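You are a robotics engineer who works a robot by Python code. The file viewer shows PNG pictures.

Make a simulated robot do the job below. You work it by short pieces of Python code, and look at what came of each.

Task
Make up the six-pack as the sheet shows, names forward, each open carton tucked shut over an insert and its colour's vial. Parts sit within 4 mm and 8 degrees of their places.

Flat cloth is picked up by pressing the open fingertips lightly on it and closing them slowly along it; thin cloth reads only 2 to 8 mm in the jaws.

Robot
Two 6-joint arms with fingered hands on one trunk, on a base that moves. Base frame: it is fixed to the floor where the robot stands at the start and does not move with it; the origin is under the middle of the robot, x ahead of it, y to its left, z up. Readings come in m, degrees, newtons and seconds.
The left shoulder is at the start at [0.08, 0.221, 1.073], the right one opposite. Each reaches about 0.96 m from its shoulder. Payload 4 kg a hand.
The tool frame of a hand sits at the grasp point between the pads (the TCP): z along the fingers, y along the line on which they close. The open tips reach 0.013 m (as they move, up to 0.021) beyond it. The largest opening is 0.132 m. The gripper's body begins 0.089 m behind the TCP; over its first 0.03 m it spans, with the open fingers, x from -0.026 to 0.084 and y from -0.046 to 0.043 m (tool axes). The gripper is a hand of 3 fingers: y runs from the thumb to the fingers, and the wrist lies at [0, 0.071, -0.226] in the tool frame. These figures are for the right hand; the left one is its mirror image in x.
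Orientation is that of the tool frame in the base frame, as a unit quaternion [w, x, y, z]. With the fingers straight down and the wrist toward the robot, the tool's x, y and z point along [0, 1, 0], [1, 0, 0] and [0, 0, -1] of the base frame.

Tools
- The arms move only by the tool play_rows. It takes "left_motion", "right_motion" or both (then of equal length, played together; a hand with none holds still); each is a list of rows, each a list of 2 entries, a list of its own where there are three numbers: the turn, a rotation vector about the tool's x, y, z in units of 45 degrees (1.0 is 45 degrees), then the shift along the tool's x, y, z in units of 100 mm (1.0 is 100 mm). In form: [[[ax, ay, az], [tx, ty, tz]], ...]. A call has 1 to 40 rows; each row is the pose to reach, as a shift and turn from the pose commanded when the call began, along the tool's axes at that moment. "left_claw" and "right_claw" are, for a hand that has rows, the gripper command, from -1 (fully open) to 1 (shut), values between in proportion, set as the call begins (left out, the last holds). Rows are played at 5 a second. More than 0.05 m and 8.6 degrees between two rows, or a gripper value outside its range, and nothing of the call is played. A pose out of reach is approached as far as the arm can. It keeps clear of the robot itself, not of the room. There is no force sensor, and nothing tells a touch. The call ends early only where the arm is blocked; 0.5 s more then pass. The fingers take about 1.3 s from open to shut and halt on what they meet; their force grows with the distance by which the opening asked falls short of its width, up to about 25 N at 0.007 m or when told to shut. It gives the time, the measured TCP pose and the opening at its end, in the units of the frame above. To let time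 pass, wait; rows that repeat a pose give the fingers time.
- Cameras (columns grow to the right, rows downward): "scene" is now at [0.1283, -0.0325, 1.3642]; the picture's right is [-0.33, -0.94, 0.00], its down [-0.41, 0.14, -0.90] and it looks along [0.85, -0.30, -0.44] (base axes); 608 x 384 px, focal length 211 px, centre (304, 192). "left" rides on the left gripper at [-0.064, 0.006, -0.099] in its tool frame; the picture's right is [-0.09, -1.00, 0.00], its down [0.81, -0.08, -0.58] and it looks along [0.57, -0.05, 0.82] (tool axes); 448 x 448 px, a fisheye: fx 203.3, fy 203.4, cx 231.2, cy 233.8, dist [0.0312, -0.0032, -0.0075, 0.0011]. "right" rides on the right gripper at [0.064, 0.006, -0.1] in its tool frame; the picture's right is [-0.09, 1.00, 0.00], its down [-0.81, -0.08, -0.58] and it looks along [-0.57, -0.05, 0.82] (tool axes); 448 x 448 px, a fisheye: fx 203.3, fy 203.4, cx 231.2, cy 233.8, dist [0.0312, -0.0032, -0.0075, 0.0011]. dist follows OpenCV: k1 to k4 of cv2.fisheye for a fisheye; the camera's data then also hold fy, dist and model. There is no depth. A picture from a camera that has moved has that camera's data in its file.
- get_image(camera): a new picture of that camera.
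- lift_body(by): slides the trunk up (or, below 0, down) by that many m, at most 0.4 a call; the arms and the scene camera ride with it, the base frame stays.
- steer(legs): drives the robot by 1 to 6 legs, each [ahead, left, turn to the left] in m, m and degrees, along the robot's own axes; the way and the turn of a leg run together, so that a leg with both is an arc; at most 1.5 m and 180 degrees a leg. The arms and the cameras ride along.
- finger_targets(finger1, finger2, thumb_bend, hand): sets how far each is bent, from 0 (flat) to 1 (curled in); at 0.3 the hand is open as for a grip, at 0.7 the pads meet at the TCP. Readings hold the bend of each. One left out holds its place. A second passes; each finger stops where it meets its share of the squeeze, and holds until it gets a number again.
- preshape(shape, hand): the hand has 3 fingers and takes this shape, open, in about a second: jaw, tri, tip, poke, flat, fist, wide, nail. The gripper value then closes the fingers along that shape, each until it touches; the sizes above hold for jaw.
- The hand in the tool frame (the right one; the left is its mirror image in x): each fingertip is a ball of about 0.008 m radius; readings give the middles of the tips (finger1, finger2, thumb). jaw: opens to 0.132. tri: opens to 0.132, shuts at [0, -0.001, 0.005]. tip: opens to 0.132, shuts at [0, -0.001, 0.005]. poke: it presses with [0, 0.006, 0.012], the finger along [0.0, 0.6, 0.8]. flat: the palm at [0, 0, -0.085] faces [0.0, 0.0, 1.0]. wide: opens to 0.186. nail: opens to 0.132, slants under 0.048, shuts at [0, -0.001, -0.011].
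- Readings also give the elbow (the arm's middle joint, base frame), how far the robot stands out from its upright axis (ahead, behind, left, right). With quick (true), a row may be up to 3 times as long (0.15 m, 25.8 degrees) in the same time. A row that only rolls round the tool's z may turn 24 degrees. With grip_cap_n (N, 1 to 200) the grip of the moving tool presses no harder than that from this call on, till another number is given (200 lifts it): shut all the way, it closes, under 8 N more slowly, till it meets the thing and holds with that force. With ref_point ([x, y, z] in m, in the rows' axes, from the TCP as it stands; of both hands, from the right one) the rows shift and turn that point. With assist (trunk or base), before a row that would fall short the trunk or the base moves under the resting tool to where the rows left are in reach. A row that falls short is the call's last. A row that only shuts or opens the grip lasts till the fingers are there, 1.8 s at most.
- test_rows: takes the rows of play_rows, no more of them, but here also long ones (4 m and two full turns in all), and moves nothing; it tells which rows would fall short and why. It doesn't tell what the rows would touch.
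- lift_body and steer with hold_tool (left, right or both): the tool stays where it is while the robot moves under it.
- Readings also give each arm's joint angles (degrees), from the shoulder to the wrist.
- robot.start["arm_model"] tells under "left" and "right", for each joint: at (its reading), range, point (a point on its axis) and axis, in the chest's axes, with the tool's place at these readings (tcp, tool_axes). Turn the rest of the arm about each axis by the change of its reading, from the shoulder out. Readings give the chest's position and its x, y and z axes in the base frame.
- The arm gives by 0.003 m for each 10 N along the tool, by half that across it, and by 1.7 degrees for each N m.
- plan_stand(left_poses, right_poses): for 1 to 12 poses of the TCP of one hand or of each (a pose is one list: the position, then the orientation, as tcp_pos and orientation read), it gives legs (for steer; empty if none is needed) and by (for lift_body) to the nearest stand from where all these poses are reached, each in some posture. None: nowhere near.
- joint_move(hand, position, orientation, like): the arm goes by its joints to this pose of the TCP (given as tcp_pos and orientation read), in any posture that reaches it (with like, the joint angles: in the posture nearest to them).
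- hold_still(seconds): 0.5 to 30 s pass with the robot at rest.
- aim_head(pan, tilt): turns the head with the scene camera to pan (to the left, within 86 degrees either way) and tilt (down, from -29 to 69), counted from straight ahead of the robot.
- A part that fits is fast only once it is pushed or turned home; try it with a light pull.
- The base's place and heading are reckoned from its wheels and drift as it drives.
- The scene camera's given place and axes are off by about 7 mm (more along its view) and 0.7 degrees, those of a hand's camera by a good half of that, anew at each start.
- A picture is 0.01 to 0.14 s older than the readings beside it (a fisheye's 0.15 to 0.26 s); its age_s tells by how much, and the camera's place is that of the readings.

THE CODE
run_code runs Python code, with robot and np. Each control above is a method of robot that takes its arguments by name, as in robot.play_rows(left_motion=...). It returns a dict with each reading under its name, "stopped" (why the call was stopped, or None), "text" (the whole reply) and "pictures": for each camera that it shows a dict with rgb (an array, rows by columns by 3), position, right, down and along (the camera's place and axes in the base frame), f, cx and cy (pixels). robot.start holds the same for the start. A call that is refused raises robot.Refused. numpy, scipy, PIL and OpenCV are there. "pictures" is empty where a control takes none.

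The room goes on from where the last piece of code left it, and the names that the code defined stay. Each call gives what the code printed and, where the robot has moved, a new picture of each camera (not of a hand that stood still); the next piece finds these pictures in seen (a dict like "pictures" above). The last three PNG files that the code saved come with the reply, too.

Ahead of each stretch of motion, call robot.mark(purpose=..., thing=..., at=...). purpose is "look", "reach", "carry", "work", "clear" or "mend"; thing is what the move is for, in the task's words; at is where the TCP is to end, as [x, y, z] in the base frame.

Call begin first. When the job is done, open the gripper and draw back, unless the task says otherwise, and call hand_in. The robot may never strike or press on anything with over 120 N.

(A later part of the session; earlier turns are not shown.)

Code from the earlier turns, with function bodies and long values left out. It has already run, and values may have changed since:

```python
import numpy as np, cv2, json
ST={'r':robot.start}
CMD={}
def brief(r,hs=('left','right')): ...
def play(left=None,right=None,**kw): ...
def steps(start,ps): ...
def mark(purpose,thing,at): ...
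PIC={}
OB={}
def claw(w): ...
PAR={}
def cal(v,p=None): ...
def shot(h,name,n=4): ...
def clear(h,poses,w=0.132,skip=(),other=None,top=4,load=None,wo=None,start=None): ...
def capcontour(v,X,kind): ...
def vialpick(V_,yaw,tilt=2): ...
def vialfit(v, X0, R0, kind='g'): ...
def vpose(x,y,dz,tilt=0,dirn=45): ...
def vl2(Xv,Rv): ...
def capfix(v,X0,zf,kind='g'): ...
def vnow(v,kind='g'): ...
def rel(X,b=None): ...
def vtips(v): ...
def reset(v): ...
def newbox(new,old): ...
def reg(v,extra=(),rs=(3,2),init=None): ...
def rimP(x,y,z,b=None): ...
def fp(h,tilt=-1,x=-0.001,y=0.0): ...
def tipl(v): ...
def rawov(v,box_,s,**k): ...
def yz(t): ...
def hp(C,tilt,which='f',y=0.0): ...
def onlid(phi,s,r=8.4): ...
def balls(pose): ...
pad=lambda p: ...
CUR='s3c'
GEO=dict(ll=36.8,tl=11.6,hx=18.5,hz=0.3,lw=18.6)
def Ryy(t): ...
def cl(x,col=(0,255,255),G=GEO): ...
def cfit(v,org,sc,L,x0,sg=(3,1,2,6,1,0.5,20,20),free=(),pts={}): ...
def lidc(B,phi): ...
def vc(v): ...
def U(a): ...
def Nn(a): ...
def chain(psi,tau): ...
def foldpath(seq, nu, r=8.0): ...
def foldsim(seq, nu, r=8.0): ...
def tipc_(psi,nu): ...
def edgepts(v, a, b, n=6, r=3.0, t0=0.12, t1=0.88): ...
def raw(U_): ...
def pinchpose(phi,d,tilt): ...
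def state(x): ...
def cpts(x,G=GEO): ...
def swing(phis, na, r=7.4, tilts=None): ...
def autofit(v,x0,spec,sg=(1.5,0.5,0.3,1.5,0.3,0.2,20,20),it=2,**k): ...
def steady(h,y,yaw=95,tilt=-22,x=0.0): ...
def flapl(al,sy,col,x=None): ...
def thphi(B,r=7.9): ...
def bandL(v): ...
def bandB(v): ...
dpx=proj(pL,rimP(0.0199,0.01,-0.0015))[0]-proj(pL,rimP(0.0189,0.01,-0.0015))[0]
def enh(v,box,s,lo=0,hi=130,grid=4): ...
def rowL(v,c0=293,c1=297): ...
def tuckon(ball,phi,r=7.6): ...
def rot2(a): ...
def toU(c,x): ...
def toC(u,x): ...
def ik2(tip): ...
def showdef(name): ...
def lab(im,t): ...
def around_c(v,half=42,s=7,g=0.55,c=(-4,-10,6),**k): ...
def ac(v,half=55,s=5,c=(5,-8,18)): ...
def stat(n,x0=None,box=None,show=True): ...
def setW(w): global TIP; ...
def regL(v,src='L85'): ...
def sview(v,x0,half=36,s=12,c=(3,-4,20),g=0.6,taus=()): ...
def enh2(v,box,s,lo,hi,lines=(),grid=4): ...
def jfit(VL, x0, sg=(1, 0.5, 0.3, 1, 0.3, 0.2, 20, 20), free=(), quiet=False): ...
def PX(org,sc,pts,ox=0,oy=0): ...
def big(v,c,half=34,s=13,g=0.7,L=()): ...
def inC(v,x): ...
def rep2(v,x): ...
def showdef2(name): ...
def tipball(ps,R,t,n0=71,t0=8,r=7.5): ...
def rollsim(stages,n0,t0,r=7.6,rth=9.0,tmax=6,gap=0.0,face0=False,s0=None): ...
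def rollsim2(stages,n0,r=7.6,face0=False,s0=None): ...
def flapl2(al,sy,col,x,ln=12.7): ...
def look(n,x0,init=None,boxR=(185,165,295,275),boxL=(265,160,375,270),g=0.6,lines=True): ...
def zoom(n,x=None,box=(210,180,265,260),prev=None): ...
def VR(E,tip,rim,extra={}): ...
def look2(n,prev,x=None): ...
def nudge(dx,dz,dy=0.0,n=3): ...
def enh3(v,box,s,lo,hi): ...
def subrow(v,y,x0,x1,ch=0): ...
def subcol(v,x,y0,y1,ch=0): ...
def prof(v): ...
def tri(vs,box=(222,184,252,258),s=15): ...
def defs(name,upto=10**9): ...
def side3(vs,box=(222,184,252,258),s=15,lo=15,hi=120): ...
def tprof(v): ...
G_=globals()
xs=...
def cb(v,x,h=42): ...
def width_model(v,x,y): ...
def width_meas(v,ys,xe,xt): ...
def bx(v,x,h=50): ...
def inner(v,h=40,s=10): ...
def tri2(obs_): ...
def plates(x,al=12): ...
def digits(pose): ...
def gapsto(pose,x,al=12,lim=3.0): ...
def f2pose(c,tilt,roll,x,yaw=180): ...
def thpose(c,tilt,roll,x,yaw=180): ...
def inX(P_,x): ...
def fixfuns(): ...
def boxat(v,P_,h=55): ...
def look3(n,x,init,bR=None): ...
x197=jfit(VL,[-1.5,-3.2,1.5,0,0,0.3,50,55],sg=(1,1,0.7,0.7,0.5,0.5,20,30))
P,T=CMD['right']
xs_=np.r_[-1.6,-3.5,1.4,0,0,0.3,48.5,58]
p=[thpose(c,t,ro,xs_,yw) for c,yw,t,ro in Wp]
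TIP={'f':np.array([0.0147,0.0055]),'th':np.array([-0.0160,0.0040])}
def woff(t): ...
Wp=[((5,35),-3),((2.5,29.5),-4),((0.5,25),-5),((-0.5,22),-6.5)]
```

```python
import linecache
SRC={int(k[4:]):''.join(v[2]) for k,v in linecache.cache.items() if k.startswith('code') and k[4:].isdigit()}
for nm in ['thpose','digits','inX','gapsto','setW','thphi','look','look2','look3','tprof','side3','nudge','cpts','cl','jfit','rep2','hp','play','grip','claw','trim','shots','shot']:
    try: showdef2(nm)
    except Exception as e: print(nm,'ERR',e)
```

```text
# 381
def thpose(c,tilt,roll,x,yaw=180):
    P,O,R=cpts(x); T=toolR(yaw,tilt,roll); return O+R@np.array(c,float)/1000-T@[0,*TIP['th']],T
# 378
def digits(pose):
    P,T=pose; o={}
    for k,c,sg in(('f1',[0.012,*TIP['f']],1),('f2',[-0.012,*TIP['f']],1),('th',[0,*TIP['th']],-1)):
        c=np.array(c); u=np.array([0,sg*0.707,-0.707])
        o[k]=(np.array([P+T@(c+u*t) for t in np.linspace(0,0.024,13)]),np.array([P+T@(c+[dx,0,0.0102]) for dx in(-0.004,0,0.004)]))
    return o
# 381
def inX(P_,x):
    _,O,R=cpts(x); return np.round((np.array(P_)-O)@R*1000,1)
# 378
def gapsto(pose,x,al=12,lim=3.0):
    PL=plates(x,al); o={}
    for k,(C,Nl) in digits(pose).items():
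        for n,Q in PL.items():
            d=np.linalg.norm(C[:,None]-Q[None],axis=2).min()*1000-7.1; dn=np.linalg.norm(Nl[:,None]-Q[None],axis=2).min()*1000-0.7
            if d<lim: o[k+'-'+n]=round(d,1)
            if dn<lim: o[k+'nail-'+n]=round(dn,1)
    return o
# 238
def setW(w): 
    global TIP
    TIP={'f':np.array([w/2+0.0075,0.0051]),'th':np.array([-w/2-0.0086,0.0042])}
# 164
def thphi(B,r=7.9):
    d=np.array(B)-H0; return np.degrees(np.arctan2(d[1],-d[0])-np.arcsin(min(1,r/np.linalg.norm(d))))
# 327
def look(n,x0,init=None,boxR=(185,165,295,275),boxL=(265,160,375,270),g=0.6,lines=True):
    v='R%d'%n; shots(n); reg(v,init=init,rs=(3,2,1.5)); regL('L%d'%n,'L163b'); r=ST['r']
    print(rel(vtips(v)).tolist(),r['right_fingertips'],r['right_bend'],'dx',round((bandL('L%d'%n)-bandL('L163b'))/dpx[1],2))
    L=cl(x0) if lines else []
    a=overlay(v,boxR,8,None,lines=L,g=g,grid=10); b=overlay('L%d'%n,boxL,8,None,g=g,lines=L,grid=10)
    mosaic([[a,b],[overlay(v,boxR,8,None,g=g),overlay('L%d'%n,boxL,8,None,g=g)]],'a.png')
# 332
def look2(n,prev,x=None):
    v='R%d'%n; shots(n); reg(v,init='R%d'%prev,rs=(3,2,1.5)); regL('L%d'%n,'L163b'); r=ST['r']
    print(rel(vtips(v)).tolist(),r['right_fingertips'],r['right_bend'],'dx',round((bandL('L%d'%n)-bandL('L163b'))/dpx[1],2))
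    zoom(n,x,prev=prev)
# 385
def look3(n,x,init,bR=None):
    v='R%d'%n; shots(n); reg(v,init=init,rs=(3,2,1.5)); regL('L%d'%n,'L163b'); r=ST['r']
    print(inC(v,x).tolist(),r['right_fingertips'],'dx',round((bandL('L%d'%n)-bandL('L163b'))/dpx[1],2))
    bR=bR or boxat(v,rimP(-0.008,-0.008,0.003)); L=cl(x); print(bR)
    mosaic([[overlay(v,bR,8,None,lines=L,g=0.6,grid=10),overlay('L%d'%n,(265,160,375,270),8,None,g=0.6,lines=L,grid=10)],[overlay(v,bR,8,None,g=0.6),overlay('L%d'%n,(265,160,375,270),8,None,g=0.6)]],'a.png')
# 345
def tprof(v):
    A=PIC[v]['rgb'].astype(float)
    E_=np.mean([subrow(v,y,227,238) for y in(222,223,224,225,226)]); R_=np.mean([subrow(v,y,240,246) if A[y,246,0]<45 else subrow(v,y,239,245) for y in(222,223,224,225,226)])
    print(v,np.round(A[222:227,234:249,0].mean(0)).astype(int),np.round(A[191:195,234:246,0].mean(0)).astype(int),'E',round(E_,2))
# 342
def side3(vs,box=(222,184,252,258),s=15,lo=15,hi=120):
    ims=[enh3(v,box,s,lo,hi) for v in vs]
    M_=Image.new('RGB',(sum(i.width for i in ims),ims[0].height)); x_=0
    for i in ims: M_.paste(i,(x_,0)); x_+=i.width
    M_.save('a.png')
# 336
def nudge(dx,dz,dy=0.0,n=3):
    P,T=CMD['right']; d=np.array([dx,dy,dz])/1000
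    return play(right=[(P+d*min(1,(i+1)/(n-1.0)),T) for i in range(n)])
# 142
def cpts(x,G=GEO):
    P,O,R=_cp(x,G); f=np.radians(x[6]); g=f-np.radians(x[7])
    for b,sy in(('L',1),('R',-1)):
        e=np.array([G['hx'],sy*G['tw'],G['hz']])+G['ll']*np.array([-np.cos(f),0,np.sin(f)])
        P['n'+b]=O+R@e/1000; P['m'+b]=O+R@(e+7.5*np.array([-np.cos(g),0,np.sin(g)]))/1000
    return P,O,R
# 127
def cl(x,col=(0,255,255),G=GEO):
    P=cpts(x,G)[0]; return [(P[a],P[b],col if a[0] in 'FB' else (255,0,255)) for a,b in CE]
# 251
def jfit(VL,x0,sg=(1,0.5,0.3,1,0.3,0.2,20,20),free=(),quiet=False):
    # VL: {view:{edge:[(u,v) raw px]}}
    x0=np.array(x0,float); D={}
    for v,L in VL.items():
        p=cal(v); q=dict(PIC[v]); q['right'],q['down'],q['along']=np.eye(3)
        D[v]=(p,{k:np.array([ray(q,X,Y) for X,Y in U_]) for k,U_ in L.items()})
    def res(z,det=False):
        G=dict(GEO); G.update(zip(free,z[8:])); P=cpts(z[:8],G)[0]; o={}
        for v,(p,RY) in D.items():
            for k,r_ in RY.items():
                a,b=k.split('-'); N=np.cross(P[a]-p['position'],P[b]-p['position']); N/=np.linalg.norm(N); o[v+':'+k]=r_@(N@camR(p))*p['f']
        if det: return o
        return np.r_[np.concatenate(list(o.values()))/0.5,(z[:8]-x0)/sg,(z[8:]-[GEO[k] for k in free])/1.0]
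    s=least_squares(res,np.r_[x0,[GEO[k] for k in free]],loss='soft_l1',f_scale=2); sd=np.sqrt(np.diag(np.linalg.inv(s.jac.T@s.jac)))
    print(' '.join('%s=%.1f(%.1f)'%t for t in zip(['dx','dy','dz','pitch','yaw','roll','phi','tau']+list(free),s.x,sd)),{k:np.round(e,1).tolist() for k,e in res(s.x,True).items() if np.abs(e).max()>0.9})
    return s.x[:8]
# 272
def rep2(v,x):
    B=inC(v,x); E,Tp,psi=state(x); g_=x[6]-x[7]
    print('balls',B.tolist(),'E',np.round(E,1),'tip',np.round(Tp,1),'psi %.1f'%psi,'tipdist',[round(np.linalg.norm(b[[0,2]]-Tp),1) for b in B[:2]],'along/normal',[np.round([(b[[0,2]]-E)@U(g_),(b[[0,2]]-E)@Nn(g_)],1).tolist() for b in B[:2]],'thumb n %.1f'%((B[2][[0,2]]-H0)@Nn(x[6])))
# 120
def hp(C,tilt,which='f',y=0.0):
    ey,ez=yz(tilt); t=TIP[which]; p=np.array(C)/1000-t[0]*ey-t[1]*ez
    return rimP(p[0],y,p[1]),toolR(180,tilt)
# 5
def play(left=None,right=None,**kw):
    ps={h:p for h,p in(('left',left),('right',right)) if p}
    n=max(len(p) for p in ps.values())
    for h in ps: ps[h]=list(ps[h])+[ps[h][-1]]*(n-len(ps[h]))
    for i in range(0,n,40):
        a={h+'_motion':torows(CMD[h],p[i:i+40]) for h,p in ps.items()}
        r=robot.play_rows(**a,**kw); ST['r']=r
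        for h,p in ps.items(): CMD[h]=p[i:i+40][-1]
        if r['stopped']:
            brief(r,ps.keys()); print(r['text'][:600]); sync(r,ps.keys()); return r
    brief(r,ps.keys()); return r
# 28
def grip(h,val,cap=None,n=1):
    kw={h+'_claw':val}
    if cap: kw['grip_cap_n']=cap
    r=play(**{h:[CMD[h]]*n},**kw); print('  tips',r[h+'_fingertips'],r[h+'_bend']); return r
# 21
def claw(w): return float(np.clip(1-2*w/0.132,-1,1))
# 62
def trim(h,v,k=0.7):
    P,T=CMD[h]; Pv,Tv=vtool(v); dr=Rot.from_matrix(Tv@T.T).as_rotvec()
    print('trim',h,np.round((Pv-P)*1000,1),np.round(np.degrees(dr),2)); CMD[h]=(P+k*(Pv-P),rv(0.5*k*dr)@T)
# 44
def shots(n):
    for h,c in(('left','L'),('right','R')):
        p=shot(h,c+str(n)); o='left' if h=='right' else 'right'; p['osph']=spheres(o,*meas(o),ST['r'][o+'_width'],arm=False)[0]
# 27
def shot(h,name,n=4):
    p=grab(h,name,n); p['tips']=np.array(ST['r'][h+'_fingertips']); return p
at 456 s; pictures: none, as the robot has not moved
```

```python
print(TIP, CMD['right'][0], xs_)
Wp=[((5,35),-3),((2.5,29.5),-4),((0.5,25),-5),((-0.5,22),-6.5),((0.3,20),-9),((1.2,18.8),-12)]
p2=[thpose(np.array([c[0],0,c[1]])-woff(t),t,0,xs_) for c,t in Wp]
for c,t in Wp+[((2,17.8),-17)]:
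    q=thpose((c[0],0,c[1]),t,0,xs_); f=inX(digits(q)['f1'][0][0],xs_); ph=min(48.5,thphi(c,8.8)); 
    E,Tp,psi=state(np.r_[xs_[:6],ph,58])
    print(c,t,f,round(ph,1),np.round(E,1),np.round(Tp,1),{k:float(v) for k,v in gapsto(q,np.r_[xs_[:6],ph,58],lim=5).items()})
showdef2('state'); showdef2('inC'); showdef2('zoom')
```

```text
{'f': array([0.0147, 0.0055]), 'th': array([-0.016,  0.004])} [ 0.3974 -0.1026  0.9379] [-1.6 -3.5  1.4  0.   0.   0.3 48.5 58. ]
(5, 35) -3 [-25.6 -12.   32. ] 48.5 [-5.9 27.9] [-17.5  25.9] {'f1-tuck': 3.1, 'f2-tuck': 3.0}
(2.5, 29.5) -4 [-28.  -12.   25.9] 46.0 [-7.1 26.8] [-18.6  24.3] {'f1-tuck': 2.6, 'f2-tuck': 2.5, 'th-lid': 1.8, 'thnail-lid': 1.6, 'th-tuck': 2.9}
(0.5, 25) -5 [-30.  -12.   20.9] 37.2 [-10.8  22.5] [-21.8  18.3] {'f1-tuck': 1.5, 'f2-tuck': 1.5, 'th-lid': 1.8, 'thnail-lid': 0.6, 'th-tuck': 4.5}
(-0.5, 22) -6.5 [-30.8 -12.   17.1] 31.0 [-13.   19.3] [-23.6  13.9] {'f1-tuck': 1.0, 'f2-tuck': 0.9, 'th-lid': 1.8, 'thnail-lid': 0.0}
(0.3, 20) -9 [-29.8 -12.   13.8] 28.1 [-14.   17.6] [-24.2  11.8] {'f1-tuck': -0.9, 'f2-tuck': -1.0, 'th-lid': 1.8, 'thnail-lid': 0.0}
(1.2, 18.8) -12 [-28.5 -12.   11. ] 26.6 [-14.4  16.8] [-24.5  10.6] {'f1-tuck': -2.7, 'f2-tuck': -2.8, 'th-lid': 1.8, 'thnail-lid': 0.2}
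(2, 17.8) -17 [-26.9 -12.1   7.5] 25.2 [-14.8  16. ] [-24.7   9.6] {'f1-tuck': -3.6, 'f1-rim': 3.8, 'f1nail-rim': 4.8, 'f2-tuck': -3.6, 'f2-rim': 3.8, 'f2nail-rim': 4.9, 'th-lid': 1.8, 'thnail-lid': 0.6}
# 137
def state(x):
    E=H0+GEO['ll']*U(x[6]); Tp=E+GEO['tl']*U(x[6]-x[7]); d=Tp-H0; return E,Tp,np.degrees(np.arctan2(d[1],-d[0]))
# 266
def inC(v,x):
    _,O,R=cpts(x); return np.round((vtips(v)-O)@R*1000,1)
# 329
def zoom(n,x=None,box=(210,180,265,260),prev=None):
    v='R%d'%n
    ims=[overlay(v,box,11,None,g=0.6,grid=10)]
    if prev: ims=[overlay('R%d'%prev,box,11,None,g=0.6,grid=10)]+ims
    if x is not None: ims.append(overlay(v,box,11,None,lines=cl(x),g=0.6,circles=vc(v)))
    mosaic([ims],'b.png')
at 456 s; pictures: none, as the robot has not moved
```

```python
Wp=[((5,35),-3),((2.5,29.5),-4),((0.5,25),-5),((-0.5,22),-6.5),((0.3,20),-9),((1.2,18.8),-12),((1.7,18.2),-14.5),((2,17.8),-17)]
p2=[thpose(np.array([c[0],0,c[1]])-woff(t),t,0,xs_) for c,t in Wp]
mark('work','green carton tuck flap',p2[-1][0])
r=play(right=p2+[p2[-1]],right_claw=claw(0.0145),grip_cap_n=200)
x200=np.r_[xs_[:6],25.5,85]
look(200,x200,'R191' if 'R191' in PIC else 'R163')
print(inC('R200',xs_))
```

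```text
t 458.1 stopped None chest [0.2774, -0.0046, 1.4708]
  right [ 0.3884 -0.1013  0.9125] err mm [-2.3  0.1  0.3] deg 0.2 w 0.0138 q [-35.1, -26.1, 0.0, 120.8, -39.0, -50.5, -131.7]
R200 t0=-2.6(0.2) r0=0.1(0.1) t1=1.1(0.3) r1=0.4(0.1) t2=0.7(0.2) r2=-0.1(0.1)
[[-30.7, -14.5, 9.1], [-30.7, 9.2, 8.4], [-1.5, -2.9, 18.6]] [[0.0118, 0.0149, 0.0044], [-0.0119, 0.0151, 0.005], [0.0002, -0.0158, 0.0037]] [0.66, 0.66, 0.66] dx -0.92
[[-29.  -11.1   7.8]
 [-29.1  12.6   7. ]
 [  0.1   0.7  17.2]]
at 458 s; pictures: scene, right, a.png
```

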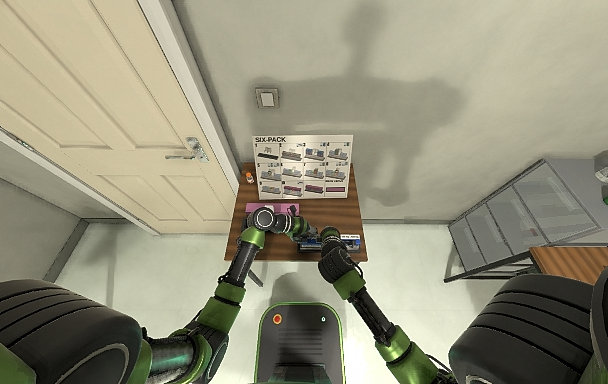

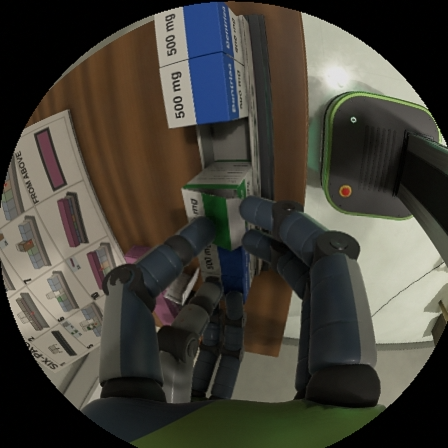

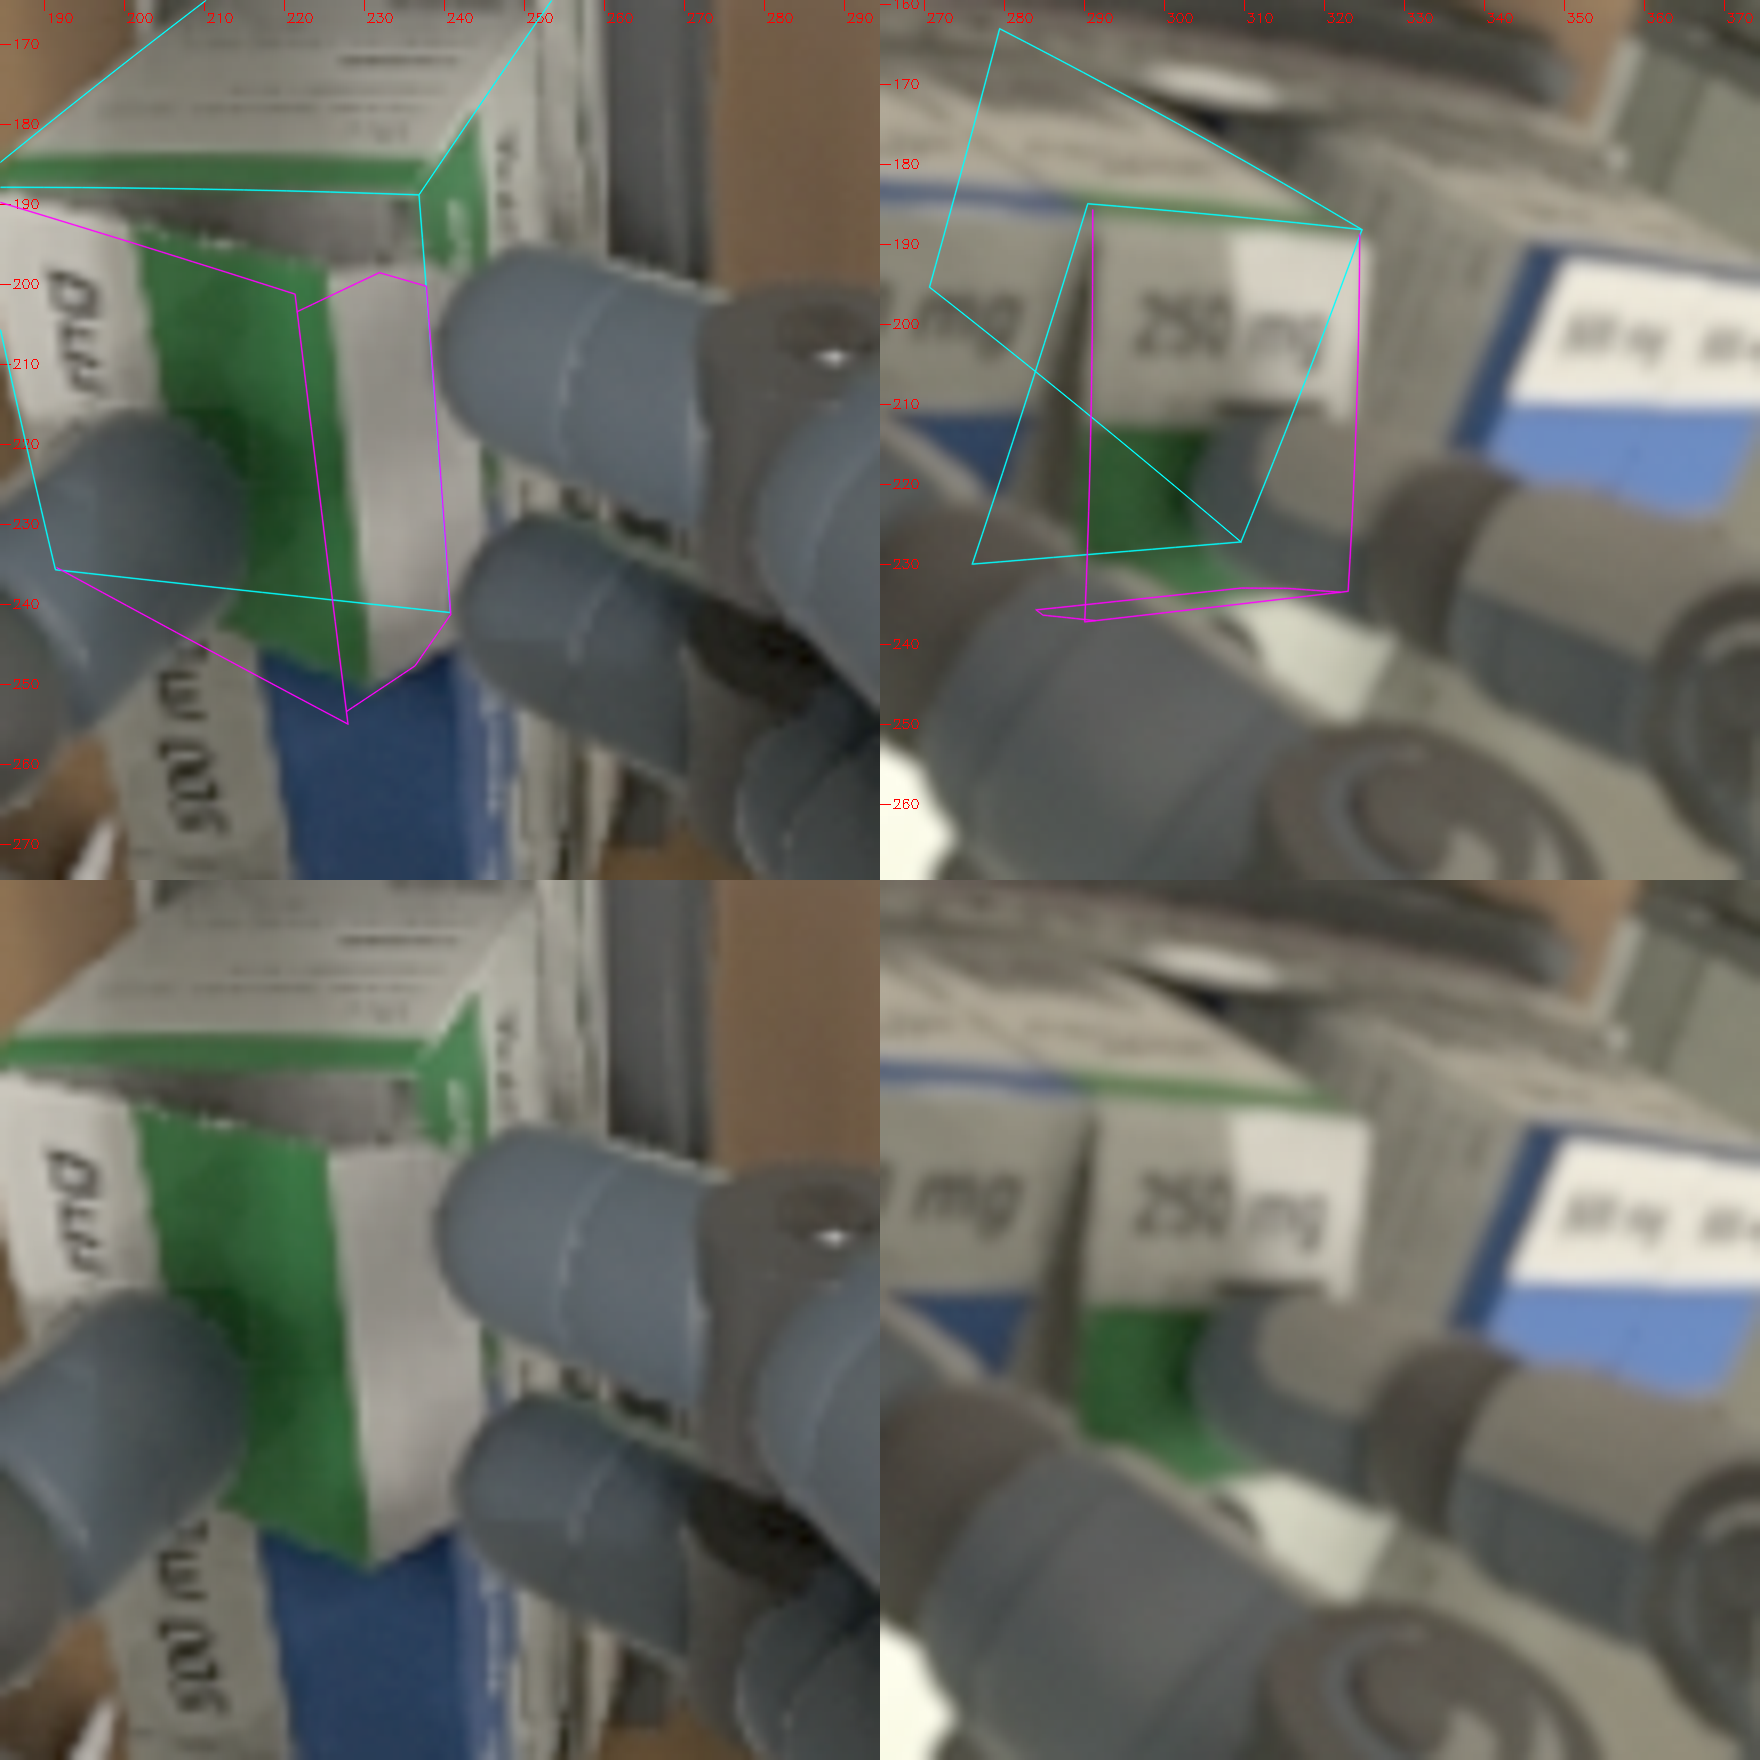

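```python
o=(185,165); ol=(265,160)
VL={'R200':{'eL-eR':PX(o,8,[(327,270),(345,470),(367,675)]),'hR-eR':PX(o,8,[(20,207),(130,227),(320,263)]),'BRT-FRT':PX(o,8,[(30,181),(220,184),(400,186)]),'FRT-FRB':PX(o,8,[(425,180),(478,110)]),'tL-tR':PX(o,8,[(481,480),(483,510)]),'hL-eL':PX(o,8,[(230,630),(350,677)])},
    'L200':{'eL-eR':PX(ol,8,[(1090,460),(1090,540)],880),'hR-hL':PX(ol,8,[(1371,260),(1355,400)],880)}}
VL['L200'].pop('eL-eR')
x200=jfit(VL,[-1.6,-3.5,1.4,0,0,0.3,22,75],sg=(1,1,0.7,0.7,0.5,0.5,20,30)); rep2('R200',x200)
zoom(200,x200)
for n in(191,192,193,194,195):
    if 'R%d'%n in PIC: print(n,inC('R%d'%n,xs_).tolist())
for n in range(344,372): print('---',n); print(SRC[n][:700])
```

```text
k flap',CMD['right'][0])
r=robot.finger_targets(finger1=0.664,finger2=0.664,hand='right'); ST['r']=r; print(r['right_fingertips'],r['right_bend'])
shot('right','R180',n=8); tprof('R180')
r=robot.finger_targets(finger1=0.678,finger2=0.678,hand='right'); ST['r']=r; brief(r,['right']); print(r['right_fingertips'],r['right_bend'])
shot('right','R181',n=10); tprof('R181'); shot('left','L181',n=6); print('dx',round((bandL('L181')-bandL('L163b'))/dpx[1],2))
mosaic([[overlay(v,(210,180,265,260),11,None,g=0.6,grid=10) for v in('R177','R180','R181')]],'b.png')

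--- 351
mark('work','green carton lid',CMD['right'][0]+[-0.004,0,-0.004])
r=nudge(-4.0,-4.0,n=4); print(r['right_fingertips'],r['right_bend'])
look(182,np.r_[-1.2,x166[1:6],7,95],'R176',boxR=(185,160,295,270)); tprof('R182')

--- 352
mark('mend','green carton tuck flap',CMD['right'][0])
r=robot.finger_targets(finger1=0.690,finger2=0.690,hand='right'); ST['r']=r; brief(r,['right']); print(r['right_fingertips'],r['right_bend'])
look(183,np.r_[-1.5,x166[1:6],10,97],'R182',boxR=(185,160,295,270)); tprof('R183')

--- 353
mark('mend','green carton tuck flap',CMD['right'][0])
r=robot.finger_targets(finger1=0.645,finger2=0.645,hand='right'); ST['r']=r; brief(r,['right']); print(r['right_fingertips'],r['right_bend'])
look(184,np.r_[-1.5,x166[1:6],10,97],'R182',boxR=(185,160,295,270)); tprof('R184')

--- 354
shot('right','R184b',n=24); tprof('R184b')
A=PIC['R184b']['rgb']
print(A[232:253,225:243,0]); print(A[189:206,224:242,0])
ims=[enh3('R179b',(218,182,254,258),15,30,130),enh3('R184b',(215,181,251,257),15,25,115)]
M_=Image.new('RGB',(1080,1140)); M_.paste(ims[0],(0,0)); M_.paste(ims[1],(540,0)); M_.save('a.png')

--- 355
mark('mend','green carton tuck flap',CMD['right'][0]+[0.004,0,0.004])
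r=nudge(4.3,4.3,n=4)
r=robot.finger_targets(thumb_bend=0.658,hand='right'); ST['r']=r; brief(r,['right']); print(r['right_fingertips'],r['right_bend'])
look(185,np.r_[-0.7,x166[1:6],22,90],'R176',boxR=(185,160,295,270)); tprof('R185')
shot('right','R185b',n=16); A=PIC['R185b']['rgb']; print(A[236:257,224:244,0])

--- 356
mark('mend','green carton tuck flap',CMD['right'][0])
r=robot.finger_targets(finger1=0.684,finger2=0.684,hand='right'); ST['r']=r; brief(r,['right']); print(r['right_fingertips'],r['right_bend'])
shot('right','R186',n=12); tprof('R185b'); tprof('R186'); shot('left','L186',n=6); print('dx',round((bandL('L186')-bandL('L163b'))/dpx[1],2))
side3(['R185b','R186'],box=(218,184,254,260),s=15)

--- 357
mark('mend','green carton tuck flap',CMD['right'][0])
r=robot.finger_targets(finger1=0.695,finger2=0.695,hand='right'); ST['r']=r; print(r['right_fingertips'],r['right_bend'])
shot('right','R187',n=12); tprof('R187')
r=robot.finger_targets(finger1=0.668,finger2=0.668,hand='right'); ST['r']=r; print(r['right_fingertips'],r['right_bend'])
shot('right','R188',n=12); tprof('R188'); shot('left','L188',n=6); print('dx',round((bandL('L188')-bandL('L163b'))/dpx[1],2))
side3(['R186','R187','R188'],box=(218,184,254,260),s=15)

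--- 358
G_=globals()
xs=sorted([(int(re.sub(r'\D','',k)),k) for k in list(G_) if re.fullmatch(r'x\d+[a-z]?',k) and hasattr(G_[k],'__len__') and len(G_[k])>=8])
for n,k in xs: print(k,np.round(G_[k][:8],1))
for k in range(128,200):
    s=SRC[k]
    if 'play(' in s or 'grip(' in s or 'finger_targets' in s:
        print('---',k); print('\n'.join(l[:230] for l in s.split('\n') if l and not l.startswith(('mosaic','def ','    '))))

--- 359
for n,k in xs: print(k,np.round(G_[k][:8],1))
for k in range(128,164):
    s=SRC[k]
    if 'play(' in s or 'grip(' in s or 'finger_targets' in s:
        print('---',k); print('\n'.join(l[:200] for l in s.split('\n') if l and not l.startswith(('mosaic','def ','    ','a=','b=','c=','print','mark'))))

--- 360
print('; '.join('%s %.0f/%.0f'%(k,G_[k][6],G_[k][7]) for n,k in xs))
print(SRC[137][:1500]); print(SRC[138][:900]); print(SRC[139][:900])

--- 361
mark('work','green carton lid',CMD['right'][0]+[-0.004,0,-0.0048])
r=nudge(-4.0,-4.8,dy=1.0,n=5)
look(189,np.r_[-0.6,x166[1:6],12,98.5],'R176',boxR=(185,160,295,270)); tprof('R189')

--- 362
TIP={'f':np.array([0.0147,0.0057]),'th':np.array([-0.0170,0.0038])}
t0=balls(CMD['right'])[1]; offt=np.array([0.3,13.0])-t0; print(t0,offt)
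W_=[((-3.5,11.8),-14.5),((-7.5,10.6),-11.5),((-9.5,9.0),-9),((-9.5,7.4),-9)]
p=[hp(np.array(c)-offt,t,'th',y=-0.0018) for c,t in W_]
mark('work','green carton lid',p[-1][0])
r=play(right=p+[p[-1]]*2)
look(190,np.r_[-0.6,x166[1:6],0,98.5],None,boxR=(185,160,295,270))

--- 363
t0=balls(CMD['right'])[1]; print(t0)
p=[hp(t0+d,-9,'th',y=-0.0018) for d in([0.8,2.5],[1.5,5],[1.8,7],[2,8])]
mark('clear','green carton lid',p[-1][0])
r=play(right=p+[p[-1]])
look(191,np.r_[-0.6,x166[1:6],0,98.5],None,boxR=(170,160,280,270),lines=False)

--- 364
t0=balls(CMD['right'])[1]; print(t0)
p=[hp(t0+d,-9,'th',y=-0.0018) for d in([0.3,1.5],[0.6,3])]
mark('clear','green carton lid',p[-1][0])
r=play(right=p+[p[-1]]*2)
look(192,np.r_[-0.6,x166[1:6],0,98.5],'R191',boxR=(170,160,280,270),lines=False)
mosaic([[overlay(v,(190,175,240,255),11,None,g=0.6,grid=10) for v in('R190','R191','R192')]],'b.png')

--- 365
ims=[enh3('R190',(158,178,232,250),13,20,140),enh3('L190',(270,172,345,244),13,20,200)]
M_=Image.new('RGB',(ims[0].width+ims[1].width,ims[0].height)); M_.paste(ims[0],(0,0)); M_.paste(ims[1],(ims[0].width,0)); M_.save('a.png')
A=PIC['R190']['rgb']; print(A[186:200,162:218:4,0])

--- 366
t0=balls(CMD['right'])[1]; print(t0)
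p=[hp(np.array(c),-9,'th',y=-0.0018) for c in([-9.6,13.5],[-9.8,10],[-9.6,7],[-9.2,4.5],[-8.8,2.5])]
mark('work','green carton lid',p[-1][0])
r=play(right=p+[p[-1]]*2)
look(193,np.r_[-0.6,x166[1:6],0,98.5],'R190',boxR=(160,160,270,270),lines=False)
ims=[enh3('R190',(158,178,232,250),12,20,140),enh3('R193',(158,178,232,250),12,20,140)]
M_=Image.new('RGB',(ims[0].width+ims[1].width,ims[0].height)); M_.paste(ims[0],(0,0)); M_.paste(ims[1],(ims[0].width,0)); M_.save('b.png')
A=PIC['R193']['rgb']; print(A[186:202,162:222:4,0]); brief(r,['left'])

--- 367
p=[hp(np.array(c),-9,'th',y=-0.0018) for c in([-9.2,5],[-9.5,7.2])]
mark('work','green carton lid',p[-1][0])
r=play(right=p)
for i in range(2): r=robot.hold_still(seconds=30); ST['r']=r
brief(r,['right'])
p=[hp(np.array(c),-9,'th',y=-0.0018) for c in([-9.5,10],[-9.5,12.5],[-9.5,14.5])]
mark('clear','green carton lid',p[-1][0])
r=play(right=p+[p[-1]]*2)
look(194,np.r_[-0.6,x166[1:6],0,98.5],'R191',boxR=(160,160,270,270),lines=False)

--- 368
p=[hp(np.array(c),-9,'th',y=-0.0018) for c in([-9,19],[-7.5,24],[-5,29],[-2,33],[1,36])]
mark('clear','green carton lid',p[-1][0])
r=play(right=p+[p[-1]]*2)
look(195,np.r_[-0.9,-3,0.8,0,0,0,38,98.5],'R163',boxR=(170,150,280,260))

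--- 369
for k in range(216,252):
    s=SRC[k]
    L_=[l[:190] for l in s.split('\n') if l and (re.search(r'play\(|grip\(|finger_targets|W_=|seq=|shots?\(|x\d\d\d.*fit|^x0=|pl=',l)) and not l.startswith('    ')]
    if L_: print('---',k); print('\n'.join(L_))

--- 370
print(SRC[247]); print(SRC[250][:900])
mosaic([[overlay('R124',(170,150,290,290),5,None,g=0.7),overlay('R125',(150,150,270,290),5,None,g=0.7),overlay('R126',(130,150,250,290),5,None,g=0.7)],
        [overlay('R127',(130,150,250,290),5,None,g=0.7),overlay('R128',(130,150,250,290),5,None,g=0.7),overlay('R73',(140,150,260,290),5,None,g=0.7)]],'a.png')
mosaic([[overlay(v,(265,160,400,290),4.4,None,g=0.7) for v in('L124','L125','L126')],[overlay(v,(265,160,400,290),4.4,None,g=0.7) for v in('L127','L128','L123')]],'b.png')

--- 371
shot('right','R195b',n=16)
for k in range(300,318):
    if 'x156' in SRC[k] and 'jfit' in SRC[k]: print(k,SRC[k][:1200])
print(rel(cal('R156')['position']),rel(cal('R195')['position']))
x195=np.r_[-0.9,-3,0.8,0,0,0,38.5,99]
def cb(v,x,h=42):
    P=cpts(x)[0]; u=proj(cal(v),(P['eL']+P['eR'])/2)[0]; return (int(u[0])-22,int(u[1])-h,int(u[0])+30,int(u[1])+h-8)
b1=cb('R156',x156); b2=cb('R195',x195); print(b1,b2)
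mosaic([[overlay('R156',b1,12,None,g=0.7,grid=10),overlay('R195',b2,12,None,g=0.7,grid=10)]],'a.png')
at 458 s; pictures: b.png
```

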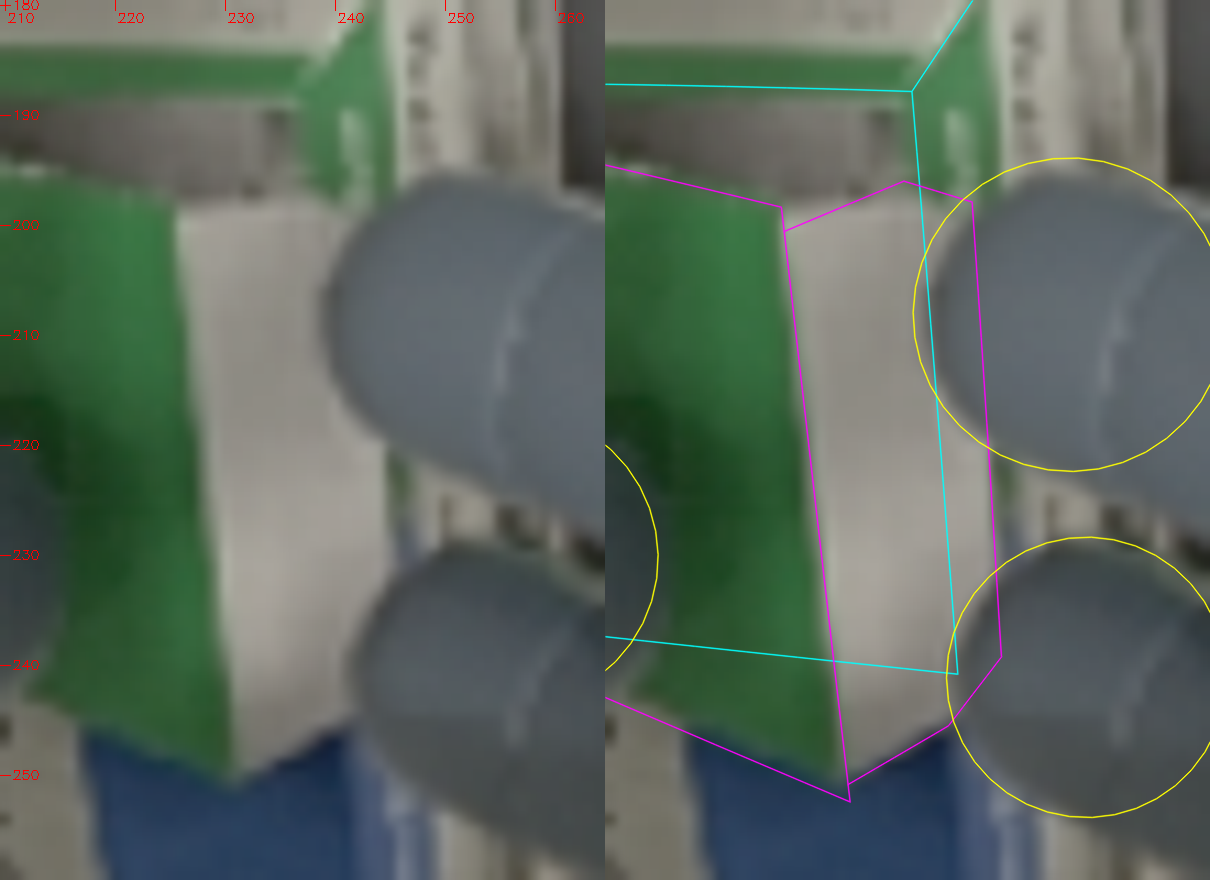

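```python
print(np.round(x200,1)); rep2('R200',x200)
print(np.round(inX(digits(CMD['right'])['f1'][0][0],x200),1),np.round(inX(digits(CMD['right'])['th'][0][0],x200),1))
print('; '.join('%s %.0f/%.0f'%(k,G_[k][6],G_[k][7]) for n,k in xs))
print(GEO)
```

```text
[-2.5 -4.9  3.   0.1  0.1 -0.2 20.7 75.6]
balls [[-28.1, -9.7, 6.1], [-28.2, 14.0, 5.5], [1.0, 1.9, 15.7]] E [-15.9  13.3] tip [-22.7   3.6] psi 4.6 tipdist [np.float64(5.9), np.float64(5.8)] along/normal [[12.9, 5.8], [13.4, 5.6]] thumb n 8.2
[-28.  -10.7   4.9] [ 0.9  1.2 15.4]
x0 97/97; x3 30/-0; x6 -0/10; x63 65/-2; x65 111/-3; x66 97/2; x70 107/33; x71 123/100; x72 122/101; x73 106/85; x74 68/92; x75 81/78; x80 63/94; x81 55/95; x83 67/117; x84 62/92; x124 128/57; x125 97/34; x128 98/97; x135 48/102; x138 43/102; x144 40/8; x145 50/-1; x146 51/-0; x147 46/23; x148 33/31; x149 25/97; x150 24/102; x154 20/104; x156 38/105; x158 55/86; x160 50/20; x162 25/68; x163 50/86; x164 26/86; x166 24/87
{'ll': 36.8, 'tl': 11.8, 'hx': 18.5, 'hz': 0.3, 'lw': 18.6, 'tw': 17.3}
at 458 s; pictures: none, as the robot has not moved
```

```python
mark('work','green carton tuck flap',CMD['right'][0])
r=robot.finger_targets(finger1=0.680,finger2=0.680,hand='right'); ST['r']=r; brief(r,['right']); print(r['right_fingertips'],r['right_bend'])
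shot('right','R201',n=12); shot('left','L201',n=6); print('dx',round((bandL('L201')-bandL('L163b'))/dpx[1],2))
for v in('R200','R201','R186','R187','R188'): tprof(v)
side3(['R200','R201','R188'],box=(218,184,254,260),s=15,lo=15,hi=170)
```

```text
t 459.2 stopped None chest [0.2775, -0.0045, 1.4708]
  right [ 0.3887 -0.1011  0.9126] err mm [-2.1  0.3  0.4] deg 0.3 w 0.0147 q [-35.1, -26.1, 0.0, 120.8, -39.0, -50.4, -131.7]
[[0.0121, 0.0113, 0.005], [-0.0127, 0.0127, 0.0052], [0.0002, -0.0158, 0.0037]] [0.68, 0.68, 0.66]
dx -0.93
R200 [115 115 115 115 117 117 117 118 120 121 112  53  40  59  82] [58 54 53 45 36 31 36 70 70 51 35 46] E 228.6
R201 [90 93 96 99 98 88 61 39 34 43 57 42 42 46 52] [61 54 56 50 40 31 34 65 84 68 37 46] E 231.11
R186 [79 77 79 81 73 51 16 29 42 43 33 36 54 53 45] [82 84 66 54 54 56 50 36 34 50 76 96] E 227.84
R187 [76 81 77 42 18 26 40 54 47 38 41 50 52 47 42] [82 88 61 52 52 50 36 32 35 58 74 41] E 237.29
R188 [78 81 80 60 44 38 29 55 50 36 31 35 59 53 38] [88 89 71 59 58 56 45 35 34 53 79 87] E 229.53
at 459 s; pictures: scene, a.png
```

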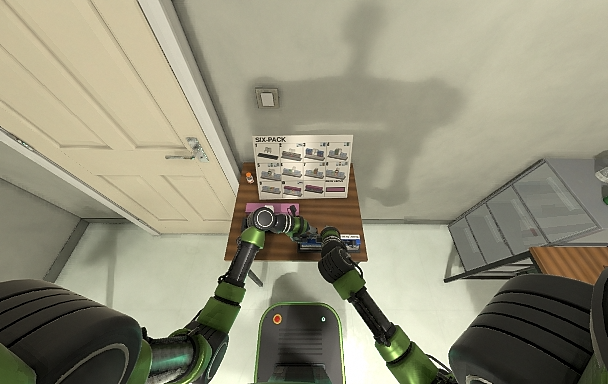

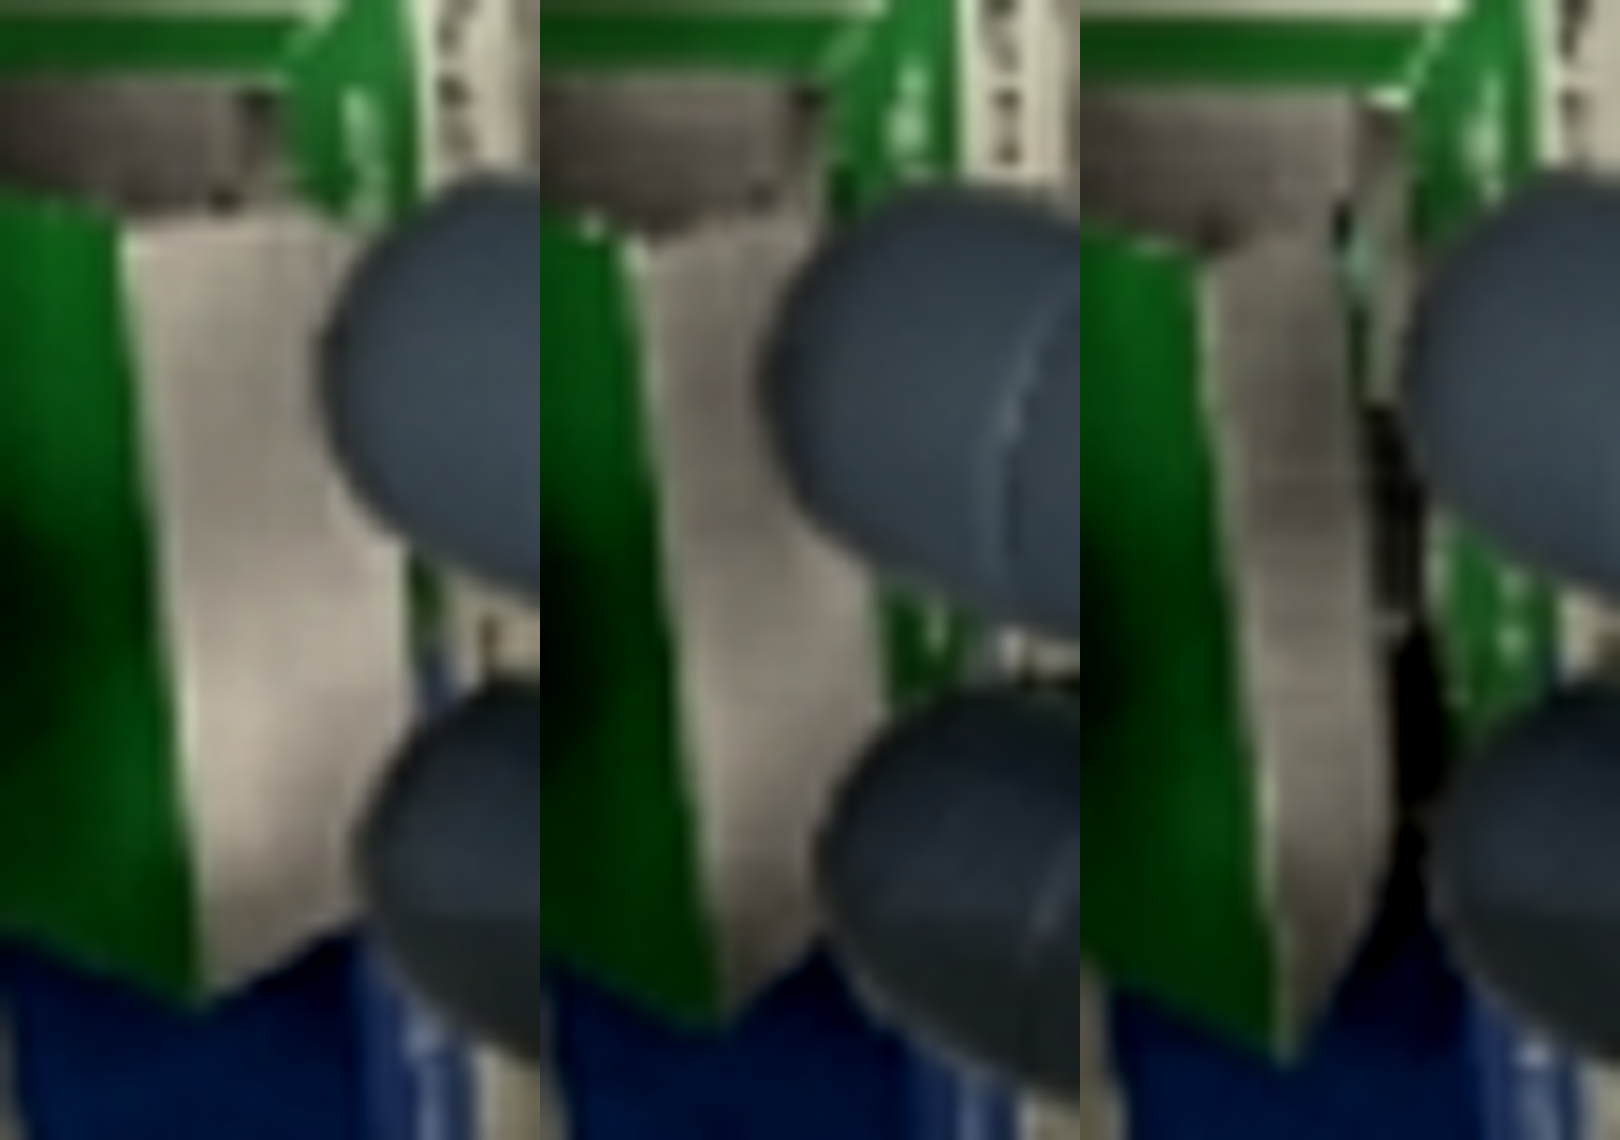

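```python
showdef2('width_meas'); showdef2('width_model'); showdef2('subrow'); showdef2('reg')
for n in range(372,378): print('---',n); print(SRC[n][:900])
```

```text
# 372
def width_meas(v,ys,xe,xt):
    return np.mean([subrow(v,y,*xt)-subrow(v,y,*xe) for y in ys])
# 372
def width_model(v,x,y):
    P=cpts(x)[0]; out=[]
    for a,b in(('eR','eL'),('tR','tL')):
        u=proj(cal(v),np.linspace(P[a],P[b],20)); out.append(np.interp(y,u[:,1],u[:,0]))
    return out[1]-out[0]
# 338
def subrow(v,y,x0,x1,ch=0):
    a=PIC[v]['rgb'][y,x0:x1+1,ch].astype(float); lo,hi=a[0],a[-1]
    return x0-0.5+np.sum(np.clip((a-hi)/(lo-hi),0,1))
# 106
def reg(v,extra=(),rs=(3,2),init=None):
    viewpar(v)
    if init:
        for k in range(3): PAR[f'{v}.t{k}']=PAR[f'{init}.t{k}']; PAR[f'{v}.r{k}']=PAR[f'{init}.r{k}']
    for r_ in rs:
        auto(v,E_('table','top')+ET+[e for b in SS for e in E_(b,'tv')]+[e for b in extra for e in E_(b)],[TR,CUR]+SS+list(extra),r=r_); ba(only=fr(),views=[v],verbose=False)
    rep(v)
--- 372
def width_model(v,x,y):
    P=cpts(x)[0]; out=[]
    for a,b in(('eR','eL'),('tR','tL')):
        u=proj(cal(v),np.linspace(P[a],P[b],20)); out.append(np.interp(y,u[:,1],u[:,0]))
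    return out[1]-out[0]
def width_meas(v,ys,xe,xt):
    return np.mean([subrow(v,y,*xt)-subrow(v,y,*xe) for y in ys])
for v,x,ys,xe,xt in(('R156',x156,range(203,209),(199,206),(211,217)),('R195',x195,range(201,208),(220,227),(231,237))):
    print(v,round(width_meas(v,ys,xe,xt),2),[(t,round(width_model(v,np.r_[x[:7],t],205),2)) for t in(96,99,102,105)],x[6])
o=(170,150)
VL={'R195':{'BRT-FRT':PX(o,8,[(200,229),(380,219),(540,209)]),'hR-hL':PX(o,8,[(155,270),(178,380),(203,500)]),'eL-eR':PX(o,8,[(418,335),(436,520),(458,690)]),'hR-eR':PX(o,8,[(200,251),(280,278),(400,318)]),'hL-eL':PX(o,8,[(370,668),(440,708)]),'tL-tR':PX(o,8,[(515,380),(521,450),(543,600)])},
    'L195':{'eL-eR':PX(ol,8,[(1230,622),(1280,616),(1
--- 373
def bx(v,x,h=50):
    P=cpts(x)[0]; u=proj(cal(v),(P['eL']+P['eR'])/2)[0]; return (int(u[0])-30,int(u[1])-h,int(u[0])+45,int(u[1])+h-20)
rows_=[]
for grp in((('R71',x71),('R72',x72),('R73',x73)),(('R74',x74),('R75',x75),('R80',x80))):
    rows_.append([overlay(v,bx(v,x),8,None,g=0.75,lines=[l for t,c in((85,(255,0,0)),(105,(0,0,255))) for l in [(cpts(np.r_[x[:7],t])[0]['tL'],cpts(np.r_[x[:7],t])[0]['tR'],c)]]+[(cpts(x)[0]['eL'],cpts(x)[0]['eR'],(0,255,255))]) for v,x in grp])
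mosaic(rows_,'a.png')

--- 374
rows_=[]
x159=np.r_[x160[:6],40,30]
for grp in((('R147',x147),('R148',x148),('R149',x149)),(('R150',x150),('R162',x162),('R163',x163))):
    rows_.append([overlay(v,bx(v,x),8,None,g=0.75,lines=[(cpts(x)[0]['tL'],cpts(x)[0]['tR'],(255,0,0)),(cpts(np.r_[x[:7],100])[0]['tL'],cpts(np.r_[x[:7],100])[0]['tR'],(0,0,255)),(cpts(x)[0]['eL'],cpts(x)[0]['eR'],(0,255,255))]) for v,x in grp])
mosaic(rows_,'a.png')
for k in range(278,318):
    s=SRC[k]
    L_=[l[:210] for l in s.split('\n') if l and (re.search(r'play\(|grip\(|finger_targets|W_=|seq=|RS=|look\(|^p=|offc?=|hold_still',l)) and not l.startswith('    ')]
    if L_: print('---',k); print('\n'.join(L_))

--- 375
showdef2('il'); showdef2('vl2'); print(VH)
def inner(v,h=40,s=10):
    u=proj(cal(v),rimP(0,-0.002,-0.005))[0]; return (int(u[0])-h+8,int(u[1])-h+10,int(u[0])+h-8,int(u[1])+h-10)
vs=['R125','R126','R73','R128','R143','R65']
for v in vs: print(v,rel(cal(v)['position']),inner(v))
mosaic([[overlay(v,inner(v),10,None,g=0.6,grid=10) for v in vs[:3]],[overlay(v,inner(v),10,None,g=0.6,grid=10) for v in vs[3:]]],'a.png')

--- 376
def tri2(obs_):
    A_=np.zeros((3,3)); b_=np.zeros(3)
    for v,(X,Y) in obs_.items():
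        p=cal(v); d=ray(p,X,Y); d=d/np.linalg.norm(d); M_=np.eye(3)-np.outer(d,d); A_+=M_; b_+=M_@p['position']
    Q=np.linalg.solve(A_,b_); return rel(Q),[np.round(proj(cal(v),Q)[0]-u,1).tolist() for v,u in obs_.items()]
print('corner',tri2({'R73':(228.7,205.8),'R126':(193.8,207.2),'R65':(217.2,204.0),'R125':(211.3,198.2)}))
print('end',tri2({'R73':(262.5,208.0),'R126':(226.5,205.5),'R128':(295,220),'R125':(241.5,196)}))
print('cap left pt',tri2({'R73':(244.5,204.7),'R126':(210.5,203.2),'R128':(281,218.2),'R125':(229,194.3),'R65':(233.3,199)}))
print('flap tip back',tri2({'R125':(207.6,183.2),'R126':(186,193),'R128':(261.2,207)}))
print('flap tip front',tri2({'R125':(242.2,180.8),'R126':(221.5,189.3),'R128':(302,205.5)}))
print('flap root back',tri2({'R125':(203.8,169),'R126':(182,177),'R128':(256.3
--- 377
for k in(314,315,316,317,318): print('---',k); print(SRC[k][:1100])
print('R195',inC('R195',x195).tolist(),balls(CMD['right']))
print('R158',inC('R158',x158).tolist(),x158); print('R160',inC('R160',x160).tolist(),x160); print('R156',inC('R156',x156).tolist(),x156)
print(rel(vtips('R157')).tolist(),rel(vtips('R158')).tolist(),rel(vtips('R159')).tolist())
at 459 s; pictures: none, as the robot has not moved
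```

```python
print(rel(cal('R200')['position']),rel(cal('R186')['position']) if 'R186.t0' in PAR else '')
r=robot.finger_targets(finger1=0.694,finger2=0.694,hand='right'); ST['r']=r; brief(r,['right']); print(r['right_fingertips'],r['right_bend'])
shot('right','R202',n=12); shot('left','L202',n=6); print('dx',round((bandL('L202')-bandL('L163b'))/dpx[1],2))
for v in('R201','R202','R186'): tprof(v)
side3(['R201','R202','R186'],box=(218,184,254,260),s=15,lo=15,hi=150)
```

```text
[-52.8 -68.2 107.7] 
t 460.1 stopped None chest [0.2775, -0.0045, 1.4708]
  right [ 0.3887 -0.1011  0.9126] err mm [-2.1  0.3  0.4] deg 0.3 w 0.0139 q [-35.1, -26.1, 0.0, 120.8, -39.0, -50.4, -131.7]
[[0.0116, 0.0101, 0.0046], [-0.0113, 0.0093, 0.0048], [0.0002, -0.0158, 0.0037]] [0.69, 0.69, 0.66]
dx -0.95
R201 [90 93 96 99 98 88 61 39 34 43 57 42 42 46 52] [61 54 56 50 40 31 34 65 84 68 37 46] E 231.11
R202 [82 84 83 82 63 33 40 39 39 45 54 46 47 47 45] [66 56 56 44 36 33 35 59 81 68 38 47] E 237.35
R186 [79 77 79 81 73 51 16 29 42 43 33 36 54 53 45] [82 84 66 54 54 56 50 36 34 50 76 96] E 227.84
at 460 s; pictures: scene, a.png
```

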